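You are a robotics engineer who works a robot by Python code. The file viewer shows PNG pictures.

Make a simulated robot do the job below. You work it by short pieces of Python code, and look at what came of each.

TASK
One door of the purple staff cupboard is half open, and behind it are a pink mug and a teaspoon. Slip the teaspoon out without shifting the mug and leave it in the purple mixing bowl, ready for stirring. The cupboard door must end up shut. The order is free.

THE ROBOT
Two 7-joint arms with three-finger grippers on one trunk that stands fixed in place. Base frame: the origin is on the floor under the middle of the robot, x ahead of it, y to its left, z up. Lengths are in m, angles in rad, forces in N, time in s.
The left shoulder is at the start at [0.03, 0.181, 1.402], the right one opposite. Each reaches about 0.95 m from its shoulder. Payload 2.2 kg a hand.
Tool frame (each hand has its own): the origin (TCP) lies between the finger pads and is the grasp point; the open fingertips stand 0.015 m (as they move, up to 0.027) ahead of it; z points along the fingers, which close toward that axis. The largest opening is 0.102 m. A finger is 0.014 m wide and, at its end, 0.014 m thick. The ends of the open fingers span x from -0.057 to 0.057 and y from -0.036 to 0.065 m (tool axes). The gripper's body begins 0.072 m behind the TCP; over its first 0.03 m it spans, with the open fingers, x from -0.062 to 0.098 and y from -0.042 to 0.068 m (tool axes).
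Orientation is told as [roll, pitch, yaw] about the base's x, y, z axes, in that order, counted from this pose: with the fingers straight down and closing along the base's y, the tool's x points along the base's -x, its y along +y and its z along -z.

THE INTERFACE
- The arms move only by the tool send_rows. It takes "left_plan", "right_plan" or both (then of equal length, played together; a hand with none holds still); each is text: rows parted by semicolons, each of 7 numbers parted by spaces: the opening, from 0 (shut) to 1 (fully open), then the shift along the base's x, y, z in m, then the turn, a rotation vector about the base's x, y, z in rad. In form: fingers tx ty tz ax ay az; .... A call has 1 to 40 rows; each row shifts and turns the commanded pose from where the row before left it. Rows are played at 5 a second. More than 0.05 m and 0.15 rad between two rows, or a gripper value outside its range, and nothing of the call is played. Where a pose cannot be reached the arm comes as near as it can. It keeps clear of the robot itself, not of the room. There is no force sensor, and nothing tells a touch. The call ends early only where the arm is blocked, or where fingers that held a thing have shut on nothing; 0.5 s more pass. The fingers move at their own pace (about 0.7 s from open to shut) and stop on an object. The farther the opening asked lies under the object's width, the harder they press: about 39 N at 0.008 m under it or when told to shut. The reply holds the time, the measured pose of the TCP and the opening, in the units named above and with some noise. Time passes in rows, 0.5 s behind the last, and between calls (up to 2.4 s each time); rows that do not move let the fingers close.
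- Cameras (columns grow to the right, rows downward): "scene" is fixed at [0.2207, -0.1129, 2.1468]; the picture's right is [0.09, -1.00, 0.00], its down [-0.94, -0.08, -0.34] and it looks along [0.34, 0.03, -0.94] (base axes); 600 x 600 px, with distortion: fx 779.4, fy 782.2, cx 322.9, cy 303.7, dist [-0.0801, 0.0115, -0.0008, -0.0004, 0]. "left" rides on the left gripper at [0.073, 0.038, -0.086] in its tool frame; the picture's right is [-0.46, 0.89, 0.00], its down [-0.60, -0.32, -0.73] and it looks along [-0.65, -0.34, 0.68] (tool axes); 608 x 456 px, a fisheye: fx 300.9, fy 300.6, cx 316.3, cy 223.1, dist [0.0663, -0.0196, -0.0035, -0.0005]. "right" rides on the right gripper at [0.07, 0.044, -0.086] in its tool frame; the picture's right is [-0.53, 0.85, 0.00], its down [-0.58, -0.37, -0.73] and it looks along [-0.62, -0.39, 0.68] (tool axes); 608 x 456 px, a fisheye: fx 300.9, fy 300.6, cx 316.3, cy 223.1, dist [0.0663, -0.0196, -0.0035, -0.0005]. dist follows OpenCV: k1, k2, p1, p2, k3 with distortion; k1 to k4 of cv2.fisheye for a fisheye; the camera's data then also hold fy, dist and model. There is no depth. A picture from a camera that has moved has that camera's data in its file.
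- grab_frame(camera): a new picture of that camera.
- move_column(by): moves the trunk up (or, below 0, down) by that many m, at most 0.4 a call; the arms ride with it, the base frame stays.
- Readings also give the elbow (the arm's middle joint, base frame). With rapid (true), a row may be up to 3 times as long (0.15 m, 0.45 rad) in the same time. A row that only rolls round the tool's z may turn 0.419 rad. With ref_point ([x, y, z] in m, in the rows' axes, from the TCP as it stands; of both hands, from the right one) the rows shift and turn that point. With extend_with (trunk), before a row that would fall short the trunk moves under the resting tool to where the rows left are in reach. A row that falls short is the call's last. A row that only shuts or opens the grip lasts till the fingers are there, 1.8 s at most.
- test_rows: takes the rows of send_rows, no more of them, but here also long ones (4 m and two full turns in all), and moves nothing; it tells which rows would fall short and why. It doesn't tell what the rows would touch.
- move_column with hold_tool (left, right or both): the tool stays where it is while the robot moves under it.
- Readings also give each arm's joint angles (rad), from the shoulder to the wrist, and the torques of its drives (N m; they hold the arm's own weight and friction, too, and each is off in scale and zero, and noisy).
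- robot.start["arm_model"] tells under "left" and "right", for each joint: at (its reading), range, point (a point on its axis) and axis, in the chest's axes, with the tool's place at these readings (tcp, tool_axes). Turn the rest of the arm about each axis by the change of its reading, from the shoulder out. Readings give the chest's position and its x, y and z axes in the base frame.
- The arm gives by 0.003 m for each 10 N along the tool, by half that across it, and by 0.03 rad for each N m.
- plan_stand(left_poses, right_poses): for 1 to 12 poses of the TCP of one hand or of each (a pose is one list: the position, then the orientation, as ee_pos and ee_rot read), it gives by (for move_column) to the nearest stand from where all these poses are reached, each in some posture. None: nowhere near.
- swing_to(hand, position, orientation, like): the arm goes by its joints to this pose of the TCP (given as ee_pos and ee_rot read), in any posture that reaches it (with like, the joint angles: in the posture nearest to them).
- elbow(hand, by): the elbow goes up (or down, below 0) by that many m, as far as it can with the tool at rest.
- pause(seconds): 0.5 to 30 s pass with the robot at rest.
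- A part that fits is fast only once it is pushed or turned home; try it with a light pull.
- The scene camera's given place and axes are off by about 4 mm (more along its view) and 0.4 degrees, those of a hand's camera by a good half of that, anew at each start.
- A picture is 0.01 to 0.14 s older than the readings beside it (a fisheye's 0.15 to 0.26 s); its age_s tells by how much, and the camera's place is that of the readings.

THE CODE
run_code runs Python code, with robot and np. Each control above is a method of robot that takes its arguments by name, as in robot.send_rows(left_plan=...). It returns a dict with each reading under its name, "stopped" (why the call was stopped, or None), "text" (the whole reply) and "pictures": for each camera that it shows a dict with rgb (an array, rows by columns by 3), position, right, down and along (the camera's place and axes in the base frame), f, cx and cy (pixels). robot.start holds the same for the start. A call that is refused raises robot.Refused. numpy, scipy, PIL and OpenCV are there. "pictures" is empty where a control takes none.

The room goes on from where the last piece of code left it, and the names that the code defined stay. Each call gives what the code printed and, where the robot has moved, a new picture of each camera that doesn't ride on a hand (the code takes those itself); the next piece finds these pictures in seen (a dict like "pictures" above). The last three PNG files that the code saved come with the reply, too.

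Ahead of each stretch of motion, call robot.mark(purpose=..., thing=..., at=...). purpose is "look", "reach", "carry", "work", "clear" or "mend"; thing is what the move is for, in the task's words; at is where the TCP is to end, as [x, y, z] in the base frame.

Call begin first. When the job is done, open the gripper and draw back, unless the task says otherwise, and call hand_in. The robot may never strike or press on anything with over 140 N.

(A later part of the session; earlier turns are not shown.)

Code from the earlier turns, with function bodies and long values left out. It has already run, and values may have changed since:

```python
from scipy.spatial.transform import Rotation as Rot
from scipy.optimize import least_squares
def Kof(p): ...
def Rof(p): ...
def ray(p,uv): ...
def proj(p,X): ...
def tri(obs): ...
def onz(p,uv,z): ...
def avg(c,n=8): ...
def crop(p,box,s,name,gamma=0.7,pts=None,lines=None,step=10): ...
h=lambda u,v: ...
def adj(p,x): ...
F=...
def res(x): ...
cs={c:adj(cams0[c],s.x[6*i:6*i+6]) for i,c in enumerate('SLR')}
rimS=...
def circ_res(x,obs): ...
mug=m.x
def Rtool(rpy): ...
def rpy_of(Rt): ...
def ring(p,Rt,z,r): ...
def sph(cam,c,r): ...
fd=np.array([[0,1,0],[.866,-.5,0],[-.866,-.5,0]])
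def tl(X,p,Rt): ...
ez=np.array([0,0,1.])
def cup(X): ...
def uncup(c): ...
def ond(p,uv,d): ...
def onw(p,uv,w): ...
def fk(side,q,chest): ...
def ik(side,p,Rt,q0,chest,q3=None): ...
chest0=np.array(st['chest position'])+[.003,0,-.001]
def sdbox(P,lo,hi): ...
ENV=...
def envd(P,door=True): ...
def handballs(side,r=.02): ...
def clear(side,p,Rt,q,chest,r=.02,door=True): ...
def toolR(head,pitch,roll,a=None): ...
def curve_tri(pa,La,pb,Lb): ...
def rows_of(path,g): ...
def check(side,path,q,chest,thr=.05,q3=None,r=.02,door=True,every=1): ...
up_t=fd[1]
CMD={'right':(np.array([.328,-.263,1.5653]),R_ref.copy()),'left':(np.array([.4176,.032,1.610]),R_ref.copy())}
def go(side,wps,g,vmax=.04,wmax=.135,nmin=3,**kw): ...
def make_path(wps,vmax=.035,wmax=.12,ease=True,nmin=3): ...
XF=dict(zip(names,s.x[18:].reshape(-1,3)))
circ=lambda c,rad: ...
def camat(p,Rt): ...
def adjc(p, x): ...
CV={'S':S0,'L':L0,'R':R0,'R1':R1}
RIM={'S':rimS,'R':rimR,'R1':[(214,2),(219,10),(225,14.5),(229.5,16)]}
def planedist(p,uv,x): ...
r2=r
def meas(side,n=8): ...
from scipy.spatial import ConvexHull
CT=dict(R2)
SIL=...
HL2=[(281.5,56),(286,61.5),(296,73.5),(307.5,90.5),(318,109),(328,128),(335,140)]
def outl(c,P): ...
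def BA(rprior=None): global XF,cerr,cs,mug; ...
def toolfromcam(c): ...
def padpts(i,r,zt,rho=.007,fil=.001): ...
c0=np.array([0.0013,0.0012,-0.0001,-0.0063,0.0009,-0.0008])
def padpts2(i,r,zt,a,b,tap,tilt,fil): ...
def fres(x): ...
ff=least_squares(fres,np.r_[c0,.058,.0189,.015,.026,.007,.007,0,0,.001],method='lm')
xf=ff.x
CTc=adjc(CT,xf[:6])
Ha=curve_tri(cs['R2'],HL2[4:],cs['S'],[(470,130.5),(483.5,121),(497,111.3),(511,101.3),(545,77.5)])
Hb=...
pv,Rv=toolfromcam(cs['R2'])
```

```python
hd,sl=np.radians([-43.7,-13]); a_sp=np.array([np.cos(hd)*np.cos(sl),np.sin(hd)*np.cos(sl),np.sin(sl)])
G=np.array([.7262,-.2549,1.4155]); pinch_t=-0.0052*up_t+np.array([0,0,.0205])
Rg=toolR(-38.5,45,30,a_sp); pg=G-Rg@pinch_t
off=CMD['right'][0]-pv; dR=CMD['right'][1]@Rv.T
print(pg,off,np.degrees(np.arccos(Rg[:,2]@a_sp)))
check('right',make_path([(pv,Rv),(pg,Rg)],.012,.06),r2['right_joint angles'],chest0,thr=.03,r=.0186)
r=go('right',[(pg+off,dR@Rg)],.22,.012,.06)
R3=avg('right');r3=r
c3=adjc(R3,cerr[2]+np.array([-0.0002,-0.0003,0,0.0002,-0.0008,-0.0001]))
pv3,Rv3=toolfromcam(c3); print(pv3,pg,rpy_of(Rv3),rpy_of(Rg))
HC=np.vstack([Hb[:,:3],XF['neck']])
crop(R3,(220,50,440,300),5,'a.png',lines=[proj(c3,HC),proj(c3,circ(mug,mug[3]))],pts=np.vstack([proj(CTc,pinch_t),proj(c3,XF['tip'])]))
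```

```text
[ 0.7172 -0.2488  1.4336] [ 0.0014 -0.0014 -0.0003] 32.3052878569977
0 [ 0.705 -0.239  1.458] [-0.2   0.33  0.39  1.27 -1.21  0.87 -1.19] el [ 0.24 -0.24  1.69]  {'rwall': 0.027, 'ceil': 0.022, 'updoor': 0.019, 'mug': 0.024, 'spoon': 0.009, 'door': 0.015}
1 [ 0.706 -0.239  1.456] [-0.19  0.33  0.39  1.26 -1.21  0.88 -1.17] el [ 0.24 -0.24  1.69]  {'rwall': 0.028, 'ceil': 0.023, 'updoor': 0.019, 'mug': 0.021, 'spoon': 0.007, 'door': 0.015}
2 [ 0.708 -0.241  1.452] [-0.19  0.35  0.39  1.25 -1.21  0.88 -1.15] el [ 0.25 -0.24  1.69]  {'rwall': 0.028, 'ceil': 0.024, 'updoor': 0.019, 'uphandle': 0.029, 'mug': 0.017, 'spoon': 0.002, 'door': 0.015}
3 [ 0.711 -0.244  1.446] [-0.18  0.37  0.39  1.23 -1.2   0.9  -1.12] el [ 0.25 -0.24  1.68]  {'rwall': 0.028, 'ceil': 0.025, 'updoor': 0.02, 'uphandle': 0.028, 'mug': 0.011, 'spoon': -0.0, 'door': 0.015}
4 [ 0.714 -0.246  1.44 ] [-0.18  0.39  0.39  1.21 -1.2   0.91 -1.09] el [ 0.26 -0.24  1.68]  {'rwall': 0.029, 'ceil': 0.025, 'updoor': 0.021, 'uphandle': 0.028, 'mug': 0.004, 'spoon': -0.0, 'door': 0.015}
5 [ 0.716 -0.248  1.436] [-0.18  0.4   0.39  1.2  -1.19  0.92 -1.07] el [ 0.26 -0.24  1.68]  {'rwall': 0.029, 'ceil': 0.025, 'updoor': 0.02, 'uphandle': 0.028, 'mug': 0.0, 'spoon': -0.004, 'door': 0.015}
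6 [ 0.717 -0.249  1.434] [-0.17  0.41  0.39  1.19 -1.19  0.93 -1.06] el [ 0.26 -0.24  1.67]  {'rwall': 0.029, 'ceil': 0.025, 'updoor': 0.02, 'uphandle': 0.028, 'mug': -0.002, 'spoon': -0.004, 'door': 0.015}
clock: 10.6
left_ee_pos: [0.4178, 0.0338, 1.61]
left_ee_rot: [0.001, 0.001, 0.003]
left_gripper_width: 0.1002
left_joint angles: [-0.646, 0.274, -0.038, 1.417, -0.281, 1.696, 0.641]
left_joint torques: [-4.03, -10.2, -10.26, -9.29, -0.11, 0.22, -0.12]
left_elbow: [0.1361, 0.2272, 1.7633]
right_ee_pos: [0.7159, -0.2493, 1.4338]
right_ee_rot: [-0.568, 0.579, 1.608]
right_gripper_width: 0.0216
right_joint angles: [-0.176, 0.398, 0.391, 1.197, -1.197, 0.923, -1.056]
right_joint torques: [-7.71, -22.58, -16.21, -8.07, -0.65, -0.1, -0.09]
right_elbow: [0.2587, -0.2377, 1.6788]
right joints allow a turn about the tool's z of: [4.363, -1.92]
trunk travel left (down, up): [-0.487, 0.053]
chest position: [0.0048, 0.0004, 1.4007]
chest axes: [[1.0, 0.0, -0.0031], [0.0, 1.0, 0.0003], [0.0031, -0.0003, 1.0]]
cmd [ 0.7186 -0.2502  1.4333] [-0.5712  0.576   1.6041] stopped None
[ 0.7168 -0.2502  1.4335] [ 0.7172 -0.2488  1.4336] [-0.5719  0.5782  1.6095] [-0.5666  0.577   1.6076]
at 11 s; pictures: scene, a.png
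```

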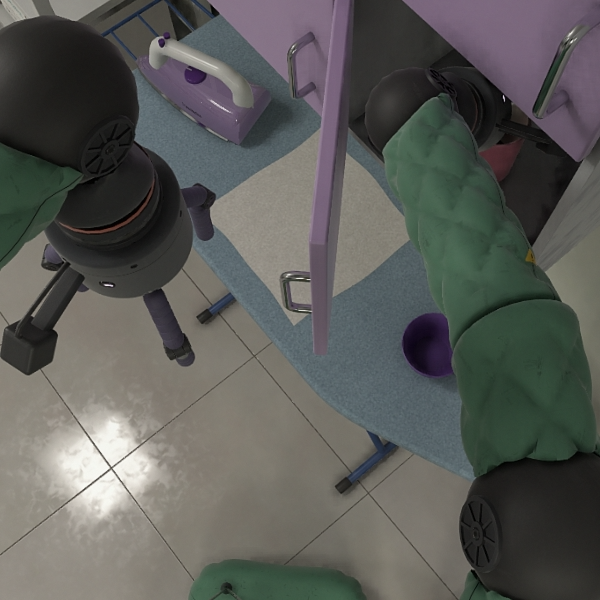

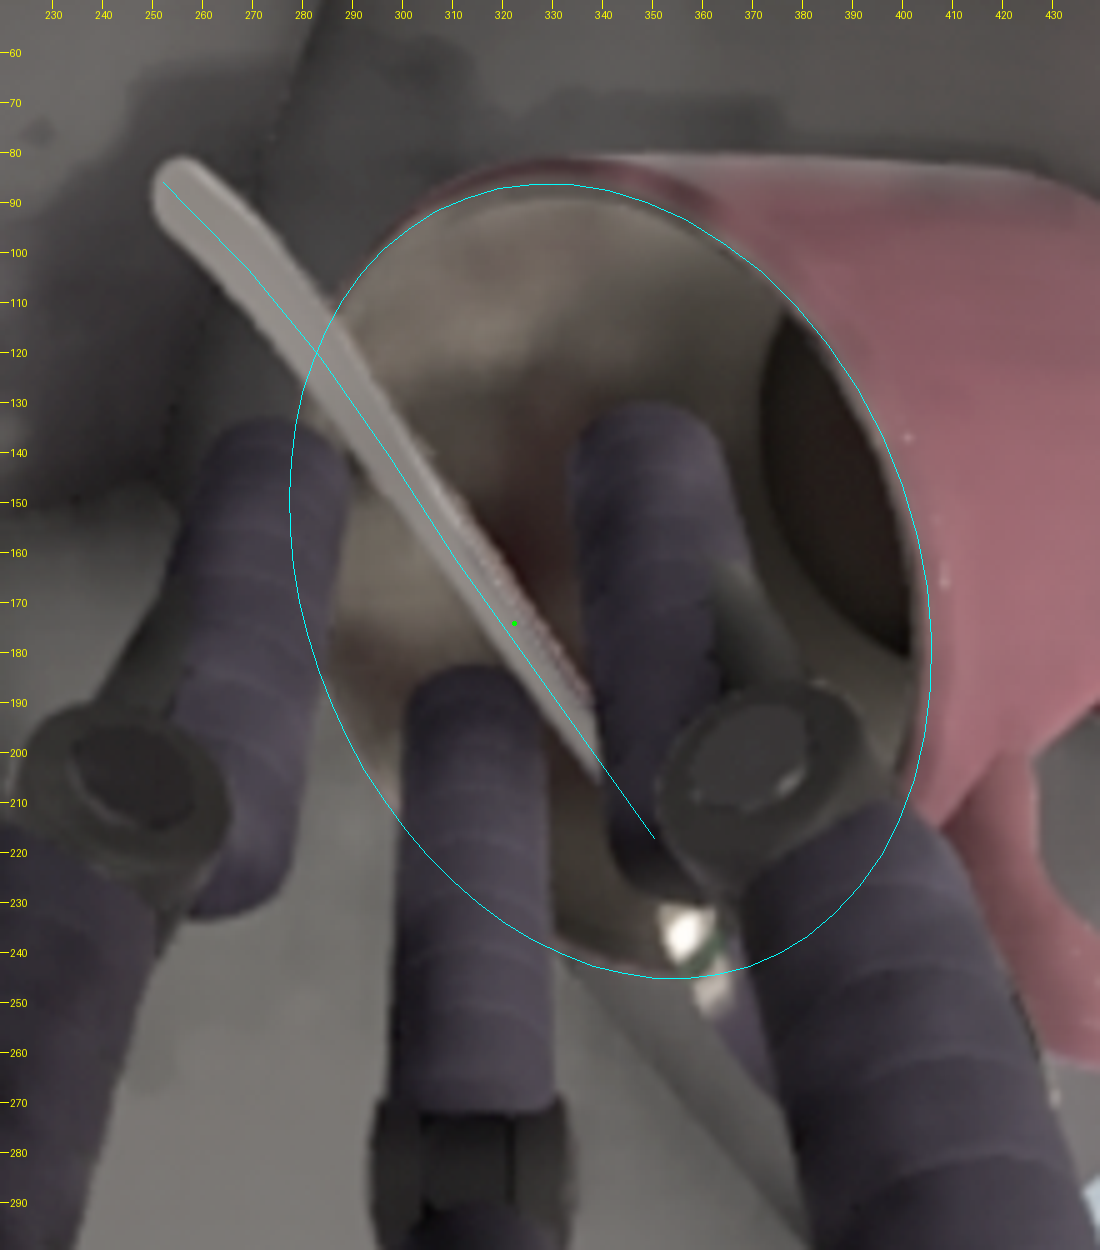

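```python
r=robot.send_rows(right_plan='0 0 0 0 0 0 0'); print(r['text'],r['stopped'])
R4=avg('right');r4=r
crop(R4,(220,50,440,300),5,'a.png',lines=[proj(c3,HC),proj(c3,circ(mug,mug[3]))],pts=np.vstack([proj(CTc,pinch_t),proj(c3,XF['tip'])]))
print(R4['position']-R3['position'])
```

```text
clock: 11.3
left_ee_pos: [0.4179, 0.0337, 1.6099]
left_ee_rot: [0.001, 0.001, 0.003]
left_gripper_width: 0.1002
left_joint angles: [-0.646, 0.274, -0.038, 1.417, -0.281, 1.696, 0.641]
left_joint torques: [-3.91, -11.36, -9.9, -9.21, -0.14, 0.25, -0.14]
left_elbow: [0.1361, 0.2272, 1.7633]
right_ee_pos: [0.7183, -0.2487, 1.4337]
right_ee_rot: [-0.571, 0.578, 1.608]
right_gripper_width: 0.0046
right_joint angles: [-0.175, 0.4, 0.391, 1.196, -1.199, 0.922, -1.054]
right_joint torques: [-8.4, -23.37, -15.7, -8.15, -0.69, -0.09, -0.03]
right_elbow: [0.2587, -0.2377, 1.6788]
right joints allow a turn about the tool's z of: [4.363, -1.92]
trunk travel left (down, up): [-0.487, 0.053]
chest position: [0.0047, 0.0003, 1.4007]
chest axes: [[1.0, 0.0, -0.0031], [0.0, 1.0, 0.0004], [0.0031, -0.0004, 1.0]] None
[ 0.001   0.0012 -0.0001]
at 11 s; pictures: scene, a.png
```

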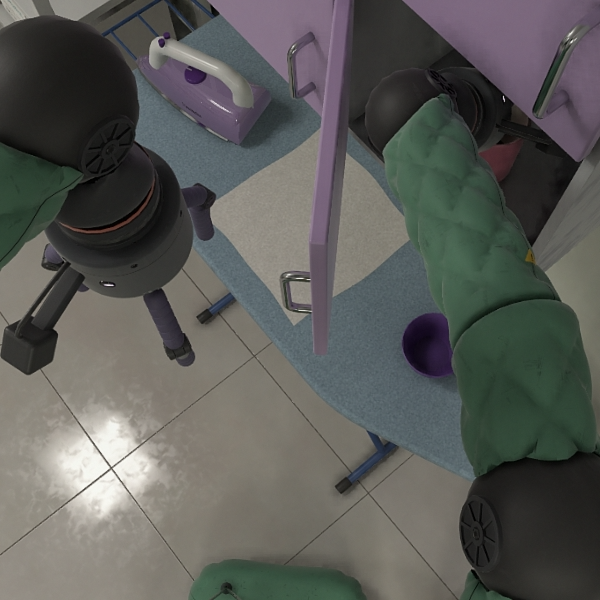

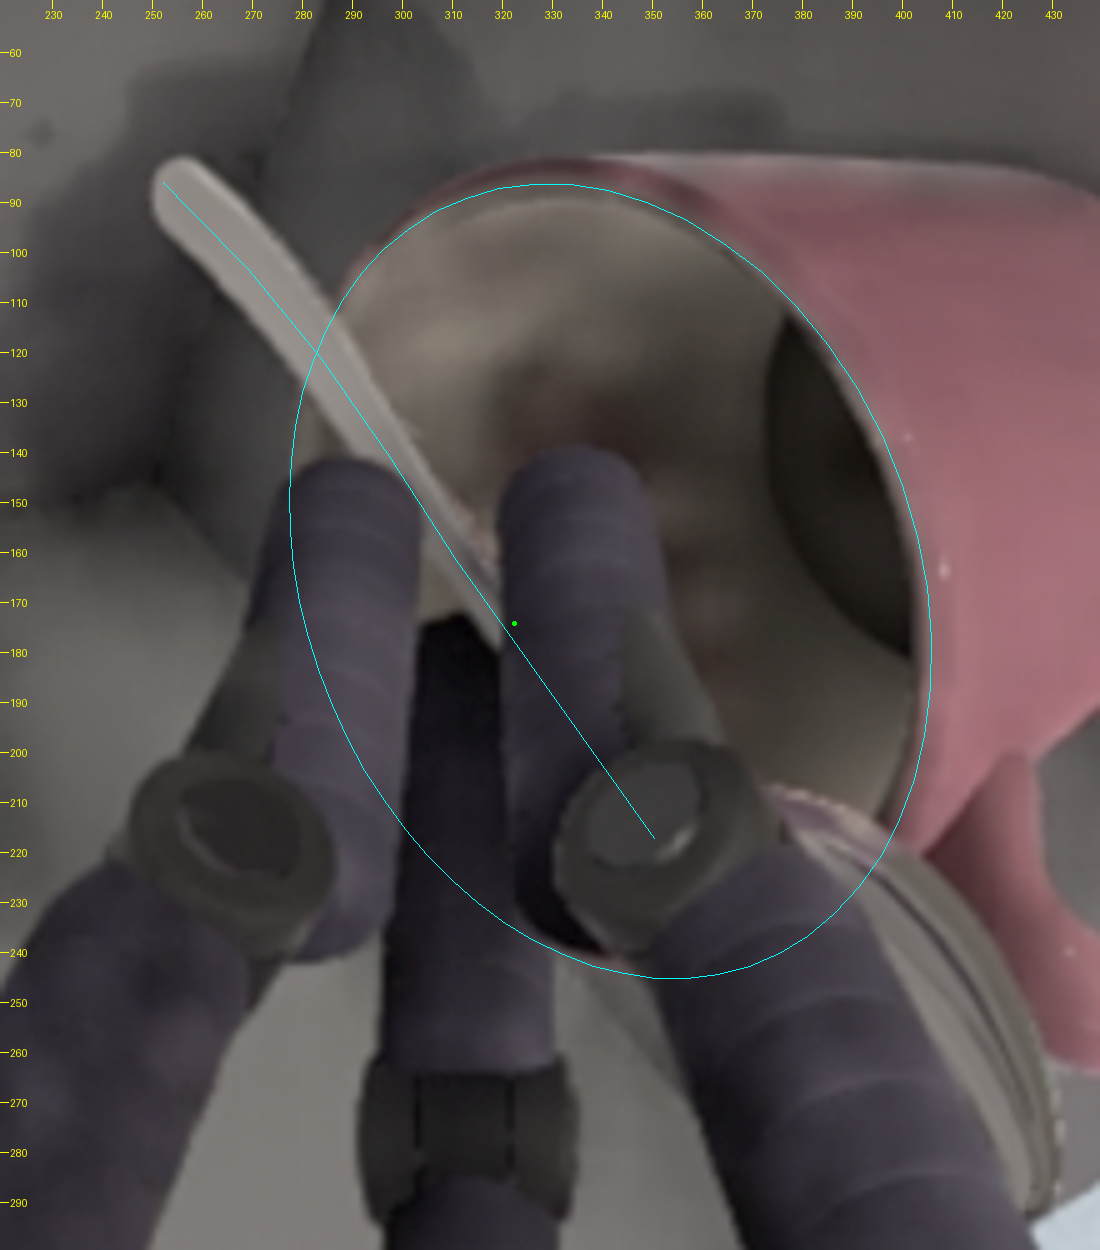

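```python
GP=CMD['right']
pgv,Rgv=pv3+np.array([-.0005,.001,0]),Rv3
robot.mark(purpose='carry',thing='teaspoon',at=[0.625,-0.263,0.93])
Wn=[(GP[0]+[-.002,.001,.010],GP[1]),(np.array([.704,-.238,1.459]),toolR(-33,43.5,35))]
check('right',make_path([CMD['right']]+Wn,.012,.06),r4['right_joint angles'],chest0,thr=.025,r=.0105)
r=go('right',Wn,0,.012,.06)
R5=avg('right');r5=r
c5=adjc(R5,cerr[2])
crop(R5,(220,30,480,300),4,'a.png',lines=[proj(c3,HC),proj(c5,circ(mug,mug[3]))])
```

```text
0 [ 0.719 -0.25   1.433] [-0.17  0.41  0.39  1.19 -1.19  0.92 -1.06] el [ 0.26 -0.24  1.67]  {'ceil': 0.024, 'updoor': 0.019, 'mug': 0.001, 'spoon': 0.001, 'door': 0.017}
1 [ 0.718 -0.25   1.437] [-0.17  0.41  0.38  1.18 -1.19  0.93 -1.07] el [ 0.26 -0.24  1.67]  {'ceil': 0.022, 'updoor': 0.017, 'mug': 0.005, 'spoon': 0.003, 'door': 0.016}
2 [ 0.716 -0.249  1.444] [-0.18  0.41  0.38  1.18 -1.18  0.94 -1.08] el [ 0.26 -0.24  1.68]  {'ceil': 0.019, 'updoor': 0.015, 'uphandle': 0.024, 'mug': 0.012, 'spoon': 0.008, 'door': 0.016}
3 [ 0.713 -0.246  1.452] [-0.19  0.39  0.37  1.2  -1.18  0.93 -1.1 ] el [ 0.26 -0.24  1.68]  {'ceil': 0.018, 'updoor': 0.012, 'uphandle': 0.024, 'mug': 0.02, 'spoon': 0.009, 'door': 0.015}
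4 [ 0.71  -0.244  1.456] [-0.19  0.37  0.38  1.22 -1.18  0.92 -1.13] el [ 0.25 -0.24  1.68]  {'ceil': 0.017, 'updoor': 0.012, 'mug': 0.024, 'spoon': 0.011, 'door': 0.015}
5 [ 0.707 -0.241  1.458] [-0.19  0.35  0.38  1.24 -1.19  0.9  -1.16] el [ 0.24 -0.24  1.69]  {'ceil': 0.019, 'updoor': 0.014, 'spoon': 0.012, 'door': 0.015}
6 [ 0.705 -0.239  1.459] [-0.2   0.33  0.39  1.26 -1.2   0.88 -1.18] el [ 0.24 -0.24  1.69]  {'ceil': 0.02, 'updoor': 0.017, 'spoon': 0.012, 'door': 0.016}
7 [ 0.704 -0.238  1.459] [-0.2   0.33  0.39  1.27 -1.2   0.87 -1.19] el [ 0.24 -0.24  1.69]  {'ceil': 0.021, 'updoor': 0.018, 'spoon': 0.013, 'door': 0.016}
clock: 13.1
left_ee_pos: [0.4179, 0.0337, 1.6099]
left_ee_rot: [0.001, 0.003, 0.003]
left_gripper_width: 0.1002
left_joint angles: [-0.646, 0.276, -0.038, 1.417, -0.281, 1.696, 0.641]
left_joint torques: [-3.77, -10.91, -10.2, -9.28, -0.11, 0.18, -0.08]
left_elbow: [0.1361, 0.2272, 1.7633]
right_ee_pos: [0.7015, -0.2362, 1.4594]
right_ee_rot: [-0.545, 0.63, 1.768]
right_gripper_width: 0.0046
right_joint angles: [-0.202, 0.314, 0.389, 1.279, -1.201, 0.878, -1.182]
right_joint torques: [-7.99, -21.75, -15.54, -8.31, -0.74, -0.19, -0.08]
right_elbow: [0.2305, -0.2435, 1.6955]
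right joints allow a turn about the tool's z of: [4.363, -1.745]
trunk travel left (down, up): [-0.487, 0.053]
chest position: [0.0046, 0.0003, 1.4007]
chest axes: [[1.0, 0.0, -0.003], [0.0, 1.0, 0.0004], [0.003, -0.0004, 1.0]]
cmd [ 0.704 -0.238  1.459] [-0.5437  0.6363  1.7717] stopped None
at 13 s; pictures: scene, a.png
```

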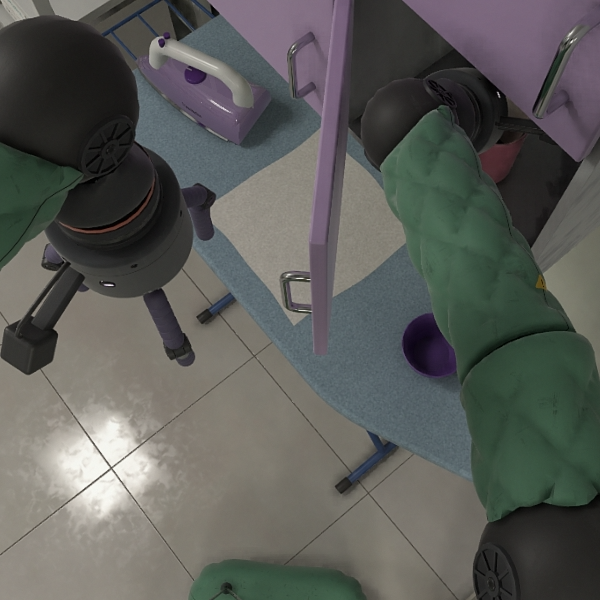

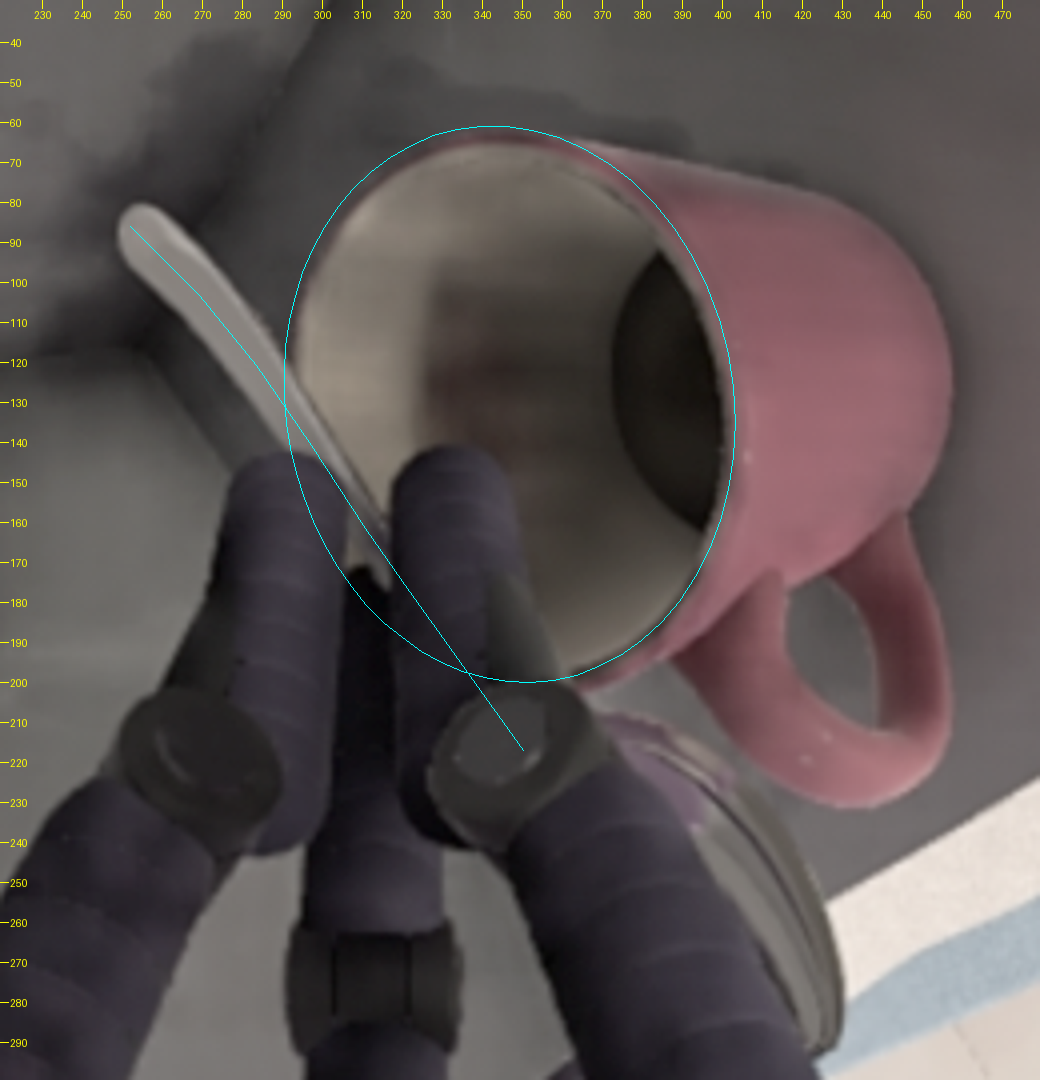

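```python
def infinger(uv,i,offs=0):
    o,d=ray(CTc,uv); nn=np.cross([0,0,1.],fd[i]); nn*=np.sign(nn@o); X=o+d*(offs-o@nn)/(d@nn); return X@fd[i],X[2]
print('knuckle',infinger((268,217),1,.008),infinger((347,217),0,.008),'base top',infinger((188,359),1,.008),infinger((422,359),0,.008))
ah=np.array([a_sp[0],a_sp[1],0]);ah/=np.linalg.norm(ah); lat=np.cross(ez,ah)
T0=XF['tip'].copy();T0[2]=1.4055
sh=np.arange(.047,.1426,.002); zh=np.interp(sh,[.047,.071,.093,.108,.123,.1425],[.0155,.0098,.006,.0034,.0017,0])
handleW=T0+np.outer(sh,ah)+np.outer(zh,ez)
headW=np.array([T0+ah*(.0235+.0235*np.cos(a)*np.cos(b))+lat*.015*np.sin(a)*np.cos(b)+ez*(.014-.011*np.sin(b)) for a in np.arange(0,6.28,.4) for b in [0,.5,1,1.5]])
handleT=(handleW-pgv)@Rgv; headT=(headW-pgv)@Rgv
def placepose(Bc,head,beta,s_rim=.09,gap=.002,rin=.0535):
    Rs=Rot.from_euler('z',np.radians(head+43.7)).as_matrix()@Rot.from_rotvec(-lat*np.radians(beta)).as_matrix()
    Rt=Rs@Rgv; hv=np.array([np.cos(np.radians(head)),np.sin(np.radians(head)),0])
    cT=np.array([np.interp(s_rim,sh,handleT[:,k]) for k in range(3)])
    return Bc+hv*rin+ez*(gap+.0012)-Rt@cT,Rt
_hb=handballs
def handballs(side,r=.02):
    B=_hb(side,r)
    if side=='right' and HOLD: B=np.vstack([B,np.c_[np.vstack([handleT[::4],headT[::3]]),np.full(len(handleT[::4])+len(headT[::3]),.002)]])
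    return B
HOLD=True; ENV.pop('spoon',None); ENV['board']=([-.16,-.27,.83],[.2,1.,.873])
Bc=XF['bowl']
pp,Rp=placepose(Bc,-42,22); print(pp,Rp[:,2],(pp+headT@Rp.T)[:,2].min())
PRE=(pp+[-.008,.006,.06],placepose(Bc,-42,20)[1])
Wc=[(np.array([.635,-.192,1.462]),toolR(-14,44,24)),(np.array([.555,-.178,1.44]),toolR(-13,46,26)),(np.array([.53,-.18,1.36]),toolR(-15,44,29)),(np.array([.54,-.195,1.17]),toolR(-23,35,33)),PRE]
pc=make_path([CMD['right']]+Wc,.035,.12)
check('right',pc+[(pp,Rp)],r5['right_joint angles'],chest0,thr=.04,r=.0105)
print(robot.test_rows(right_plan=rows_of(pc+[(pp,Rp)],0))['text'])
```

```text
knuckle (np.float64(0.018463569503028607), np.float64(-0.023554458964649874)) (np.float64(0.018077936784498504), np.float64(-0.024263756511595555)) base top (np.float64(0.031426986853034536), np.float64(-0.06925258679880616)) (np.float64(0.031547629717207495), np.float64(-0.06931840613704977))
[ 0.6229 -0.2711  0.9282] [ 0.7292 -0.5636 -0.3882] 0.8887697155928231
0 [ 0.704 -0.238  1.459] [-0.2   0.33  0.39  1.27 -1.2   0.87 -1.19] el [ 0.24 -0.24  1.69]  {'rwall': 0.027, 'ceil': 0.021, 'updoor': 0.018, 'uphandle': 0.031, 'mug': 0.024, 'door': 0.016}
1 [ 0.703 -0.235  1.459] [-0.2   0.32  0.39  1.29 -1.2   0.85 -1.22] el [ 0.24 -0.25  1.69]  {'rwall': 0.029, 'ceil': 0.022, 'updoor': 0.02, 'uphandle': 0.032, 'mug': 0.024, 'door': 0.016}
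2 [ 0.7   -0.229  1.46 ] [-0.2   0.29  0.39  1.32 -1.21  0.81 -1.28] el [ 0.23 -0.25  1.7 ]  {'rwall': 0.031, 'ceil': 0.024, 'updoor': 0.023, 'uphandle': 0.033, 'mug': 0.025, 'door': 0.018}
3 [ 0.693 -0.221  1.461] [-0.2   0.25  0.4   1.37 -1.21  0.75 -1.36] el [ 0.22 -0.25  1.7 ]  {'rwall': 0.034, 'ceil': 0.025, 'updoor': 0.028, 'uphandle': 0.036, 'mug': 0.026, 'door': 0.021}
4 [ 0.682 -0.213  1.462] [-0.2   0.21  0.4   1.43 -1.2   0.69 -1.45] el [ 0.2  -0.26  1.71]  {'rwall': 0.034, 'ceil': 0.022, 'updoor': 0.034, 'mug': 0.028, 'door': 0.024}
5 [ 0.664 -0.203  1.462] [-0.2   0.15  0.4   1.51 -1.18  0.65 -1.52] el [ 0.19 -0.26  1.72]  {'rwall': 0.03, 'ceil': 0.019, 'updoor': 0.032, 'mug': 0.027, 'door': 0.025}
6 [ 0.637 -0.193  1.462] [-0.23  0.08  0.42  1.59 -1.18  0.63 -1.55] el [ 0.17 -0.27  1.72]  {'rwall': 0.022, 'ceil': 0.018, 'updoor': 0.028, 'mug': 0.026, 'door': 0.022}
7 [ 0.604 -0.185  1.458] [-0.26 -0.    0.45  1.68 -1.19  0.65 -1.5 ] el [ 0.14 -0.27  1.73]  {'rwall': 0.02, 'ceil': 0.033, 'updoor': 0.034, 'wall': 0.033, 'mug': 0.021, 'door': 0.017}
8 [ 0.572 -0.18   1.449] [-0.28 -0.09  0.48  1.76 -1.21  0.65 -1.44] el [ 0.12 -0.28  1.73]  {'rwall': 0.036, 'wall': 0.024, 'mug': 0.03, 'door': 0.024}
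9 [ 0.547 -0.178  1.429] [-0.28 -0.16  0.54  1.84 -1.28  0.63 -1.33] el [ 0.1  -0.28  1.73]  {'wall': 0.019, 'door': 0.026}
10 [ 0.536 -0.179  1.398] [-0.26 -0.2   0.64  1.87 -1.42  0.61 -1.14] el [ 0.11 -0.28  1.72]  {'wall': 0.021, 'door': 0.026}
11 [ 0.53  -0.18   1.366] [-0.24 -0.23  0.75  1.86 -1.58  0.6  -0.95] el [ 0.11 -0.27  1.71]  {'wall': 0.025, 'door': 0.027}
12 [ 0.53  -0.181  1.334] [-0.22 -0.24  0.87  1.82 -1.74  0.61 -0.77] el [ 0.13 -0.27  1.7 ]  {'shelf': 0.031, 'wall': 0.033, 'door': 0.026}
13 [ 0.531 -0.183  1.301] [-0.19 -0.24  1.    1.77 -1.89  0.64 -0.59] el [ 0.14 -0.26  1.68]  {'shelf': 0.031, 'wall': 0.039, 'door': 0.025}
14 [ 0.533 -0.185  1.269] [-0.16 -0.23  1.12  1.71 -2.03  0.68 -0.44] el [ 0.16 -0.26  1.66]  {'door': 0.025}
15 [ 0.534 -0.187  1.238] [-0.13 -0.2   1.22  1.64 -2.14  0.72 -0.3 ] el [ 0.17 -0.25  1.64]  {'door': 0.024}
16 [ 0.537 -0.191  1.206] [-0.1  -0.15  1.31  1.56 -2.24  0.78 -0.18] el [ 0.19 -0.24  1.62]  {'door': 0.027}
17 [ 0.539 -0.194  1.175] [-0.07 -0.08  1.39  1.47 -2.32  0.84 -0.09] el [ 0.21 -0.24  1.59]  {}
18 [ 0.544 -0.199  1.145] [-0.04  0.    1.44  1.37 -2.38  0.9  -0.01] el [ 0.22 -0.23  1.57]  {}
19 [ 0.551 -0.207  1.116] [-0.    0.11  1.48  1.25 -2.42  0.96  0.05] el [ 0.24 -0.23  1.54]  {}
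20 [ 0.561 -0.216  1.088] [ 0.03  0.23  1.49  1.13 -2.45  1.    0.09] el [ 0.25 -0.23  1.51]  {}
21 [ 0.572 -0.227  1.062] [ 0.07  0.36  1.49  1.01 -2.47  1.03  0.12] el [ 0.27 -0.23  1.48]  {}
22 [ 0.585 -0.238  1.036] [ 0.1   0.5   1.46  0.89 -2.48  1.06  0.14] el [ 0.28 -0.23  1.45]  {}
23 [ 0.599 -0.251  1.012] [ 0.13  0.64  1.41  0.78 -2.49  1.07  0.16] el [ 0.29 -0.22  1.42]  {}
24 [ 0.61  -0.26   0.996] [ 0.15  0.74  1.37  0.7  -2.48  1.08  0.16] el [ 0.3  -0.22  1.4 ]  {}
25 [ 0.615 -0.265  0.988] [ 0.16  0.79  1.35  0.67 -2.48  1.08  0.16] el [ 0.3  -0.22  1.39]  {}
26 [ 0.623 -0.271  0.928] [ 0.22  1.07  1.23  0.49 -2.56  1.1   0.18] el [ 0.3  -0.22  1.32]  {'board': 0.014}
every row is in reach
at 13 s; pictures: scene
```

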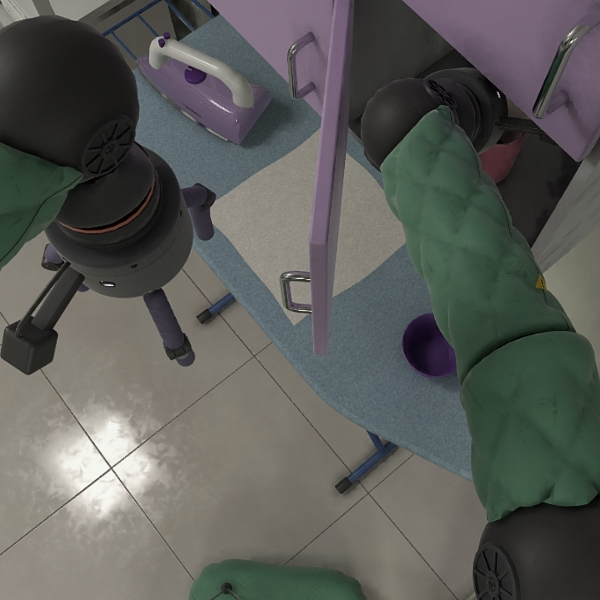

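```python
mins={}
for q3 in [.2,.5,.8]:
    q=r5['right_joint angles']
    for p,Rt in pc:
        q,e=ik('right',p,Rt,q,chest0,q3)
        for k,v in clear('right',p,Rt,q,chest0,.0105).items(): mins[k]=min(mins.get(k,9),v)
print(mins)
if min(mins.values())>.01:
    robot.mark(purpose='carry',thing='teaspoon',at=pp.round(3).tolist())
    r=go('right',Wc,0,.035,.12); r6=r
    R6=avg('right');S6=avg('scene');L6=avg('left')
    c6=adjc(R6,cerr[2])
    crop(R6,(0,0,608,456),2,'a.png',step=20,lines=[proj(c3,HC),proj(c6,circ(Bc,.0553))])
    crop(S6,(425,70,545,195),6,'b.png',pts=rimS)
```

```text
{'rwall': 0.02, 'lwall': 0.104, 'shelf': 0.031, 'ceil': 0.018, 'updoor': 0.018, 'uphandle': 0.029, 'nbdoor': 0.128, 'nbhandle': 0.163, 'wall': 0.016, 'board': 0.075, 'mug': 0.021, 'door': 0.016}
clock: 19.1
left_ee_pos: [0.4179, 0.0337, 1.6099]
left_ee_rot: [0.001, 0.003, 0.003]
left_gripper_width: 0.1002
left_joint angles: [-0.646, 0.276, -0.038, 1.417, -0.281, 1.696, 0.641]
left_joint torques: [-4.12, -11.24, -10.01, -9.07, -0.11, 0.2, -0.09]
left_elbow: [0.1361, 0.2272, 1.7633]
right_ee_pos: [0.6144, -0.264, 0.9879]
right_ee_rot: [-0.919, 0.799, 1.415]
right_gripper_width: 0.0046
right_joint angles: [0.161, 0.785, 1.323, 0.709, -2.491, 1.098, 0.178]
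right_joint torques: [-7.68, -21.82, -10.96, -4.67, -0.4, 1.06, -0.13]
right_elbow: [0.3002, -0.2227, 1.3896]
right joints allow a turn about the tool's z of: [2.967, -3.316]
trunk travel left (down, up): [-0.487, 0.053]
chest position: [0.0046, 0.0003, 1.4007]
chest axes: [[1.0, 0.0, -0.003], [0.0, 1.0, 0.0004], [0.003, -0.0004, 1.0]]
cmd [ 0.6149 -0.2651  0.9882] [-0.9215  0.8028  1.4137] stopped None
at 19 s; pictures: scene, a.png, b.png
```

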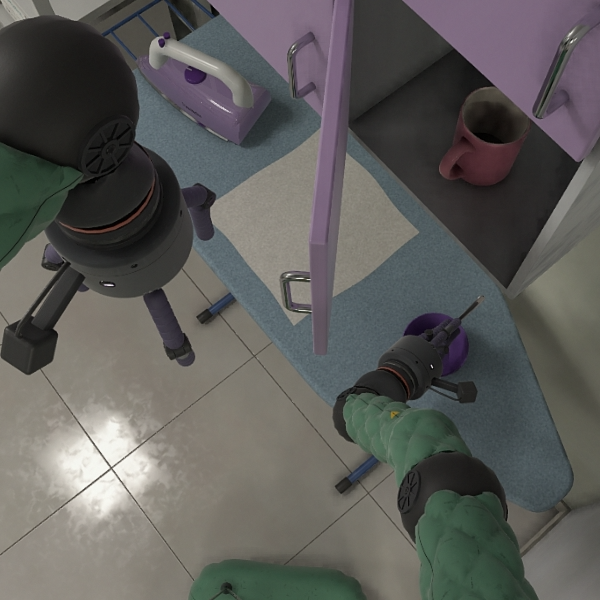

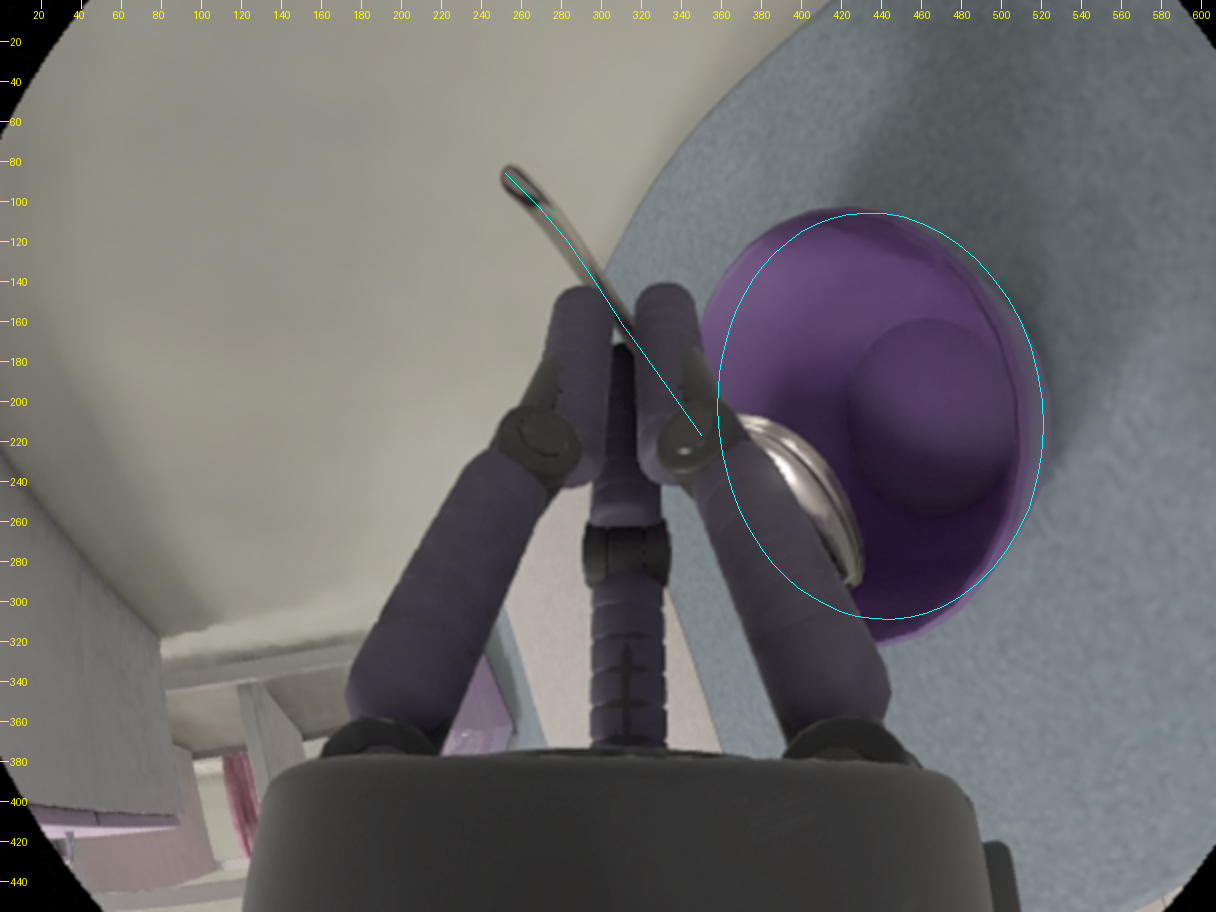

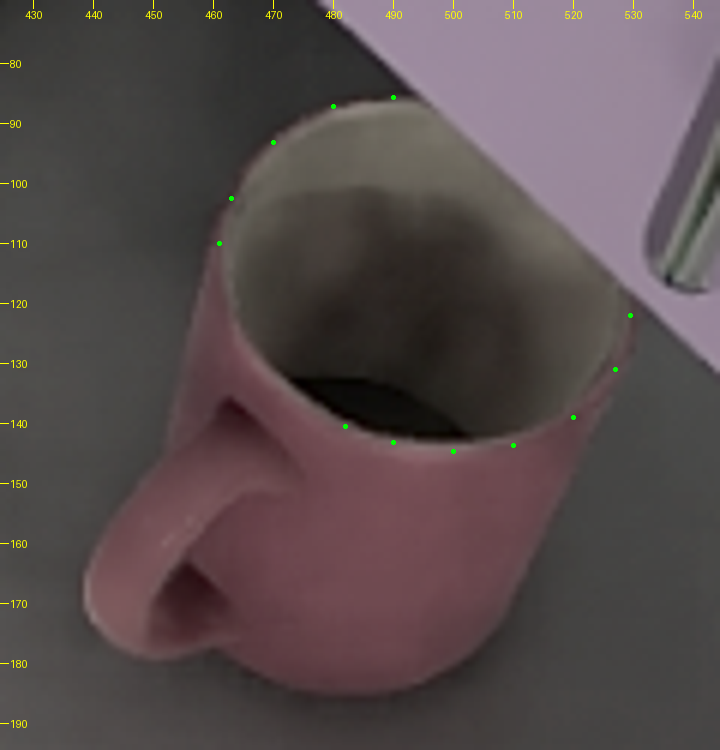

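```python
crop(R6,(335,90,545,335),5,'a.png',gamma=.55)
crop(S6,(370,280,500,415),8,'b.png',gamma=.6)
```

```text
at 19 s; pictures: a.png, b.png
```

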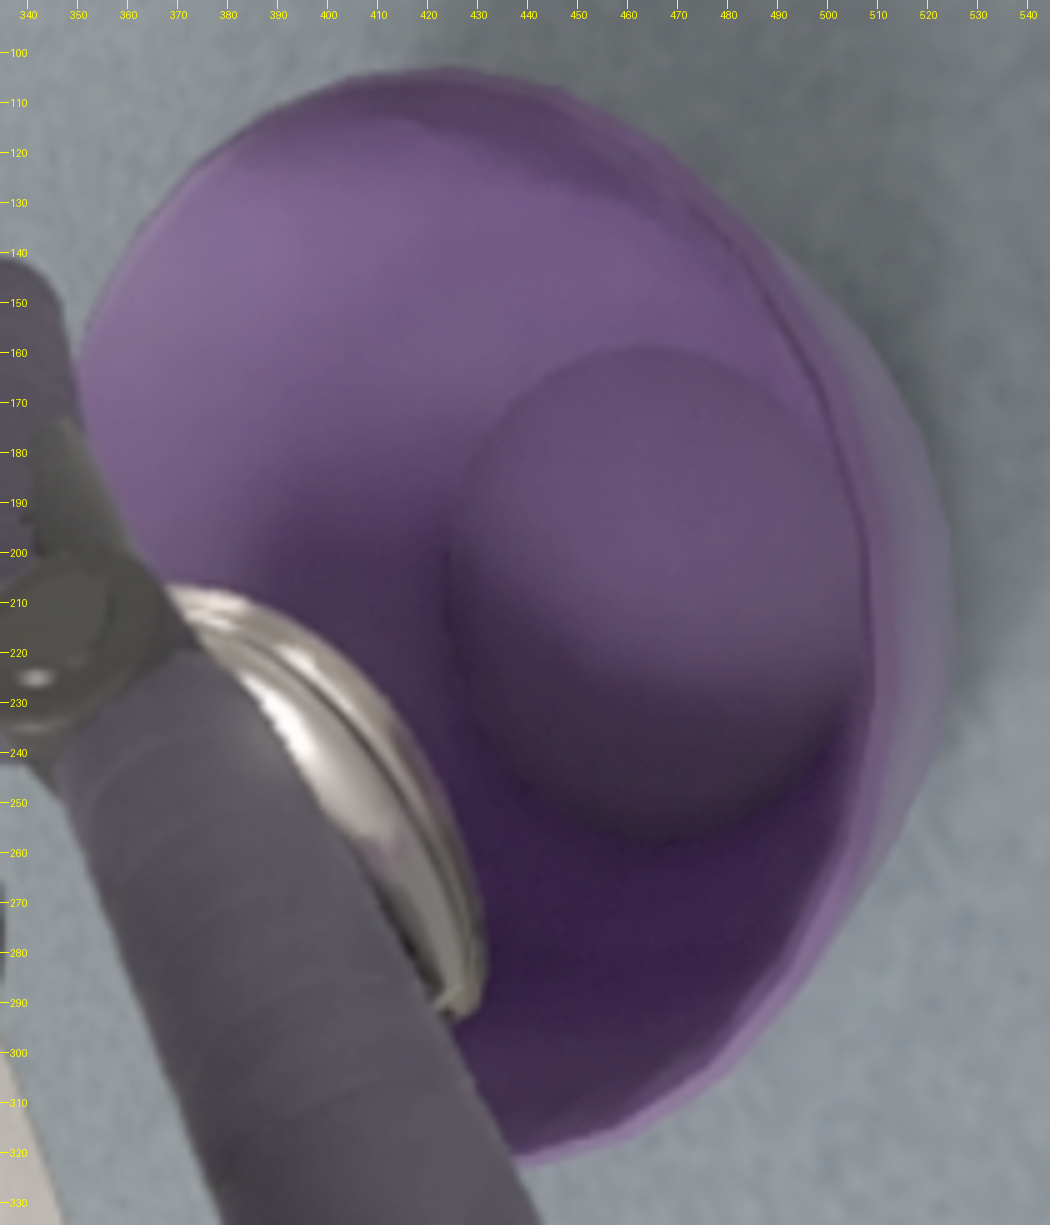

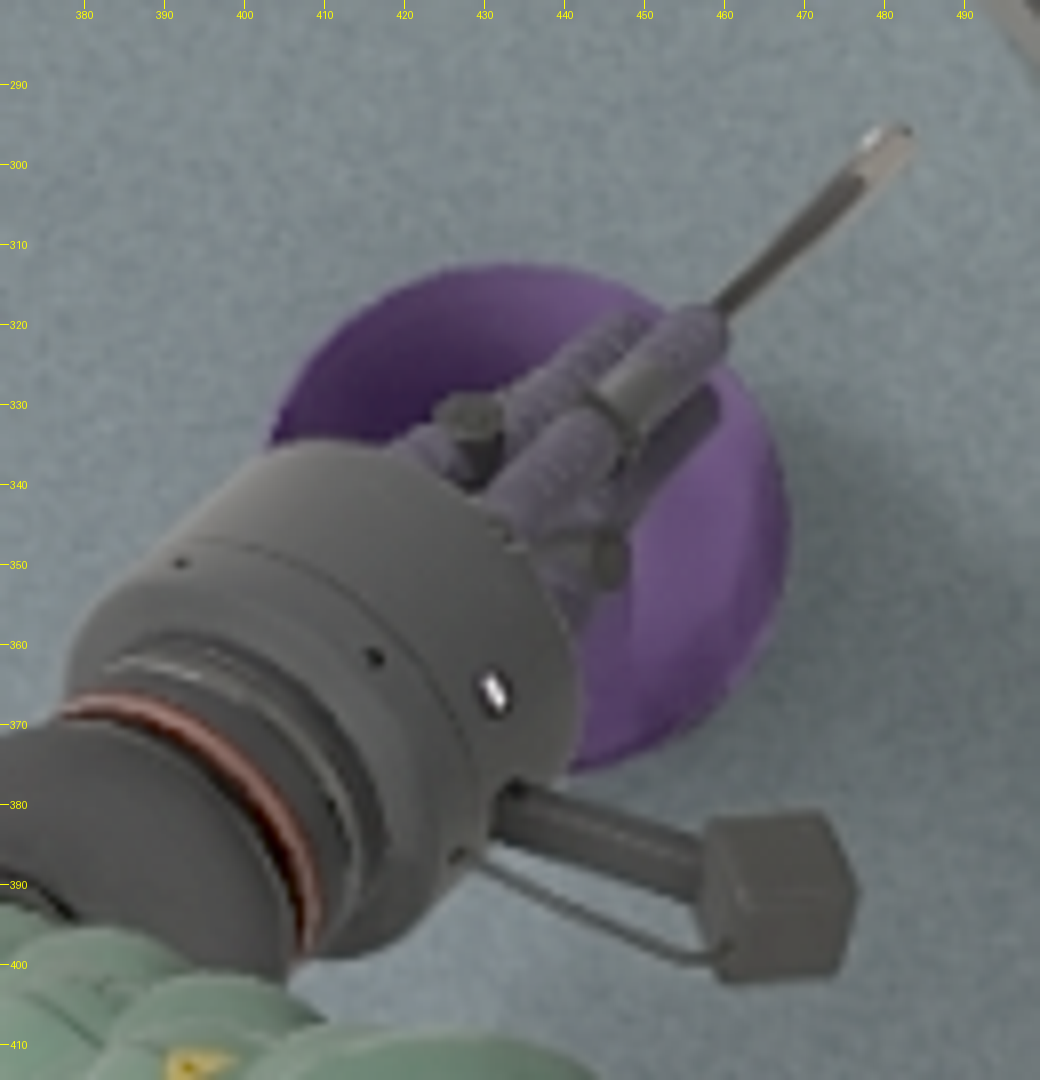

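```python
def cfit(obs,x0):
    def res(m):
        r=[]; tt=np.linspace(0,2*np.pi,721)
        for c,uvs,sg in obs:
            pp_=proj(c,np.c_[m[0]+m[3]*np.cos(tt),m[1]+m[3]*np.sin(tt),m[2]+0*tt])
            for uv in uvs:
                k=np.argmin(np.linalg.norm(pp_[:-1]-uv,axis=1)); e=pp_[k+1]-pp_[k]; e/=np.linalg.norm(e); w=uv-pp_[k]; r.append((e[0]*w[1]-e[1]*w[0])/sg)
        return np.array(r)
    f=least_squares(res,x0,x_scale=.003); return f.x,np.abs(f.fun).max()
rim6=[(351,157),(360,137),(373,121),(388,111),(404,104.5),(424,102.5),(446,107),(467,118.5),(487,137),(503,164),(512,197),(514.5,225),(509,258),(496,285),(479,305),(458,318),(440,322.5)]
rim6i=[(472,130),(485,146),(499,170),(507,200),(509,228),(503,258),(490,284),(476,301),(457,314.5),(440,320)]
rimBS=[(401.3,342),(404,331),(412,320),(424,313.3),(435,312.2),(447,315),(459,323),(466,334),(468.3,346),(465,359),(456,370),(445,376),(435,377),(422,374.5),(412,367.5),(404,355)]
fl6=[(464,158.5),(448,162),(435,172),(426,188),(423,206),(426,226),(434,242),(448,254),(468,259),(486,253),(499,241),(482,163),(495,174)]
flS=[(448.5,353),(446,345),(440,339),(431,336.5),(419,340),(413,352)]
Sx=cs['S']
pv6,Rv6=toolfromcam(c6); print(pv6,CMD['right'][0],rpy_of(Rv6),rpy_of(CMD['right'][1]))
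print('end pred',proj(Sx,pv6+Rv6@handleT[-1]),'obs (483,295.7)', tl(tri([(Sx,(483,295.7)),(c6,(251.5,83))])[0],pv6,Rv6),handleT[-1])
b1=cfit([(c6,rim6,1),(Sx,rimBS,.5)],[*Bc,.055]);print(b1)
print(cfit([(c6,fl6,1),(Sx,flS,.7)],[.61,-.256,.875,.03]))
Bc=b1[0][:3]
print('inner r',[np.linalg.norm((onz(c6,uv,Bc[2])-Bc)[:2]).round(4) for uv in rim6i])
print('outer silhouette',[[np.linalg.norm((onz(c6,(525,212),Bc[2]-dz)-Bc)[:2]).round(4) for dz in [.01,.02,.03,.04,.05]]])
```

```text
[ 0.6122 -0.2655  0.9881] [ 0.6149 -0.2651  0.9882] [-0.9202  0.8003  1.4167] [-0.9215  0.8028  1.4137]
end pred [[482.4618 293.9595]] obs (483,295.7) [ 0.0339 -0.019   0.0765] [ 0.0318 -0.0217  0.0783]
(array([ 0.6089, -0.2558,  0.9347,  0.0547]), np.float64(2.5232661384858726))
(array([ 0.6078, -0.2559,  0.8858,  0.0302]), np.float64(1.4335909073264133))
inner r [np.float64(0.0523), np.float64(0.0519), np.float64(0.0522), np.float64(0.0521), np.float64(0.0524), np.float64(0.0523), np.float64(0.052), np.float64(0.0522), np.float64(0.0526), np.float64(0.0529)]
outer silhouette [[np.float64(0.0553), np.float64(0.0516), np.float64(0.048), np.float64(0.0444), np.float64(0.0407)]]
at 19 s; pictures: none, as the robot has not moved
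```

```python
for sh_ in [(0,0),(-.5,-1.0),(-.5,-1.7),(0,-1.7),(0,-2.5)]:
    print(sh_,cfit([(c6,rim6,1),(Sx,np.array(rimBS)+sh_,.5)],[*Bc,.055]),cfit([(c6,fl6,1),(Sx,np.array(flS)+sh_,.7)],[.61,-.256,.875,.03]))
ring6=[proj(Sx,ring(pv6,Rv6,z,rr)) for z,rr in [(-.072,.04),(-.10,.04),(-.125,.04)]]
crop(S6,(370,280,500,415),8,'b.png',gamma=.6,lines=ring6+[proj(Sx,pv6+handleT@Rv6.T)]+[outl(Sx,pv6+padpts2(i,.0103,.0265,*xf[10:15])@Rv6.T) for i in range(3)])
print(proj(CTc,(XF['tip']-pgv)@Rgv))
crop(R6,(335,190,450,310),8,'a.png',gamma=.55,pts=proj(CTc,headT))
```

```text
(0, 0) (array([ 0.6089, -0.2558,  0.9347,  0.0547]), np.float64(2.52326563631573)) (array([ 0.6078, -0.2559,  0.8858,  0.0302]), np.float64(1.4335909073264133))
(-0.5, -1.0) (array([ 0.6104, -0.2554,  0.9331,  0.0553]), np.float64(3.112680942357147)) (array([ 0.6097, -0.2553,  0.8827,  0.0308]), np.float64(1.7698417855052513))
(-0.5, -1.7) (array([ 0.6112, -0.2553,  0.9322,  0.0557]), np.float64(3.5733300259310954)) (array([ 0.6107, -0.2551,  0.8811,  0.0311]), np.float64(1.6081306072005113))
(0, -1.7) (array([ 0.611 , -0.2555,  0.9326,  0.0555]), np.float64(2.928007629594053)) (array([ 0.6103, -0.2553,  0.8819,  0.031 ]), np.float64(1.0525690801641956))
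(0, -2.5) (array([ 0.612 , -0.2554,  0.9316,  0.0559]), np.float64(3.8159077167397863)) (array([ 0.6115, -0.255 ,  0.88  ,  0.0313]), np.float64(0.929505218888794))
[[423.5282 300.8745]]
at 19 s; pictures: b.png, a.png
```

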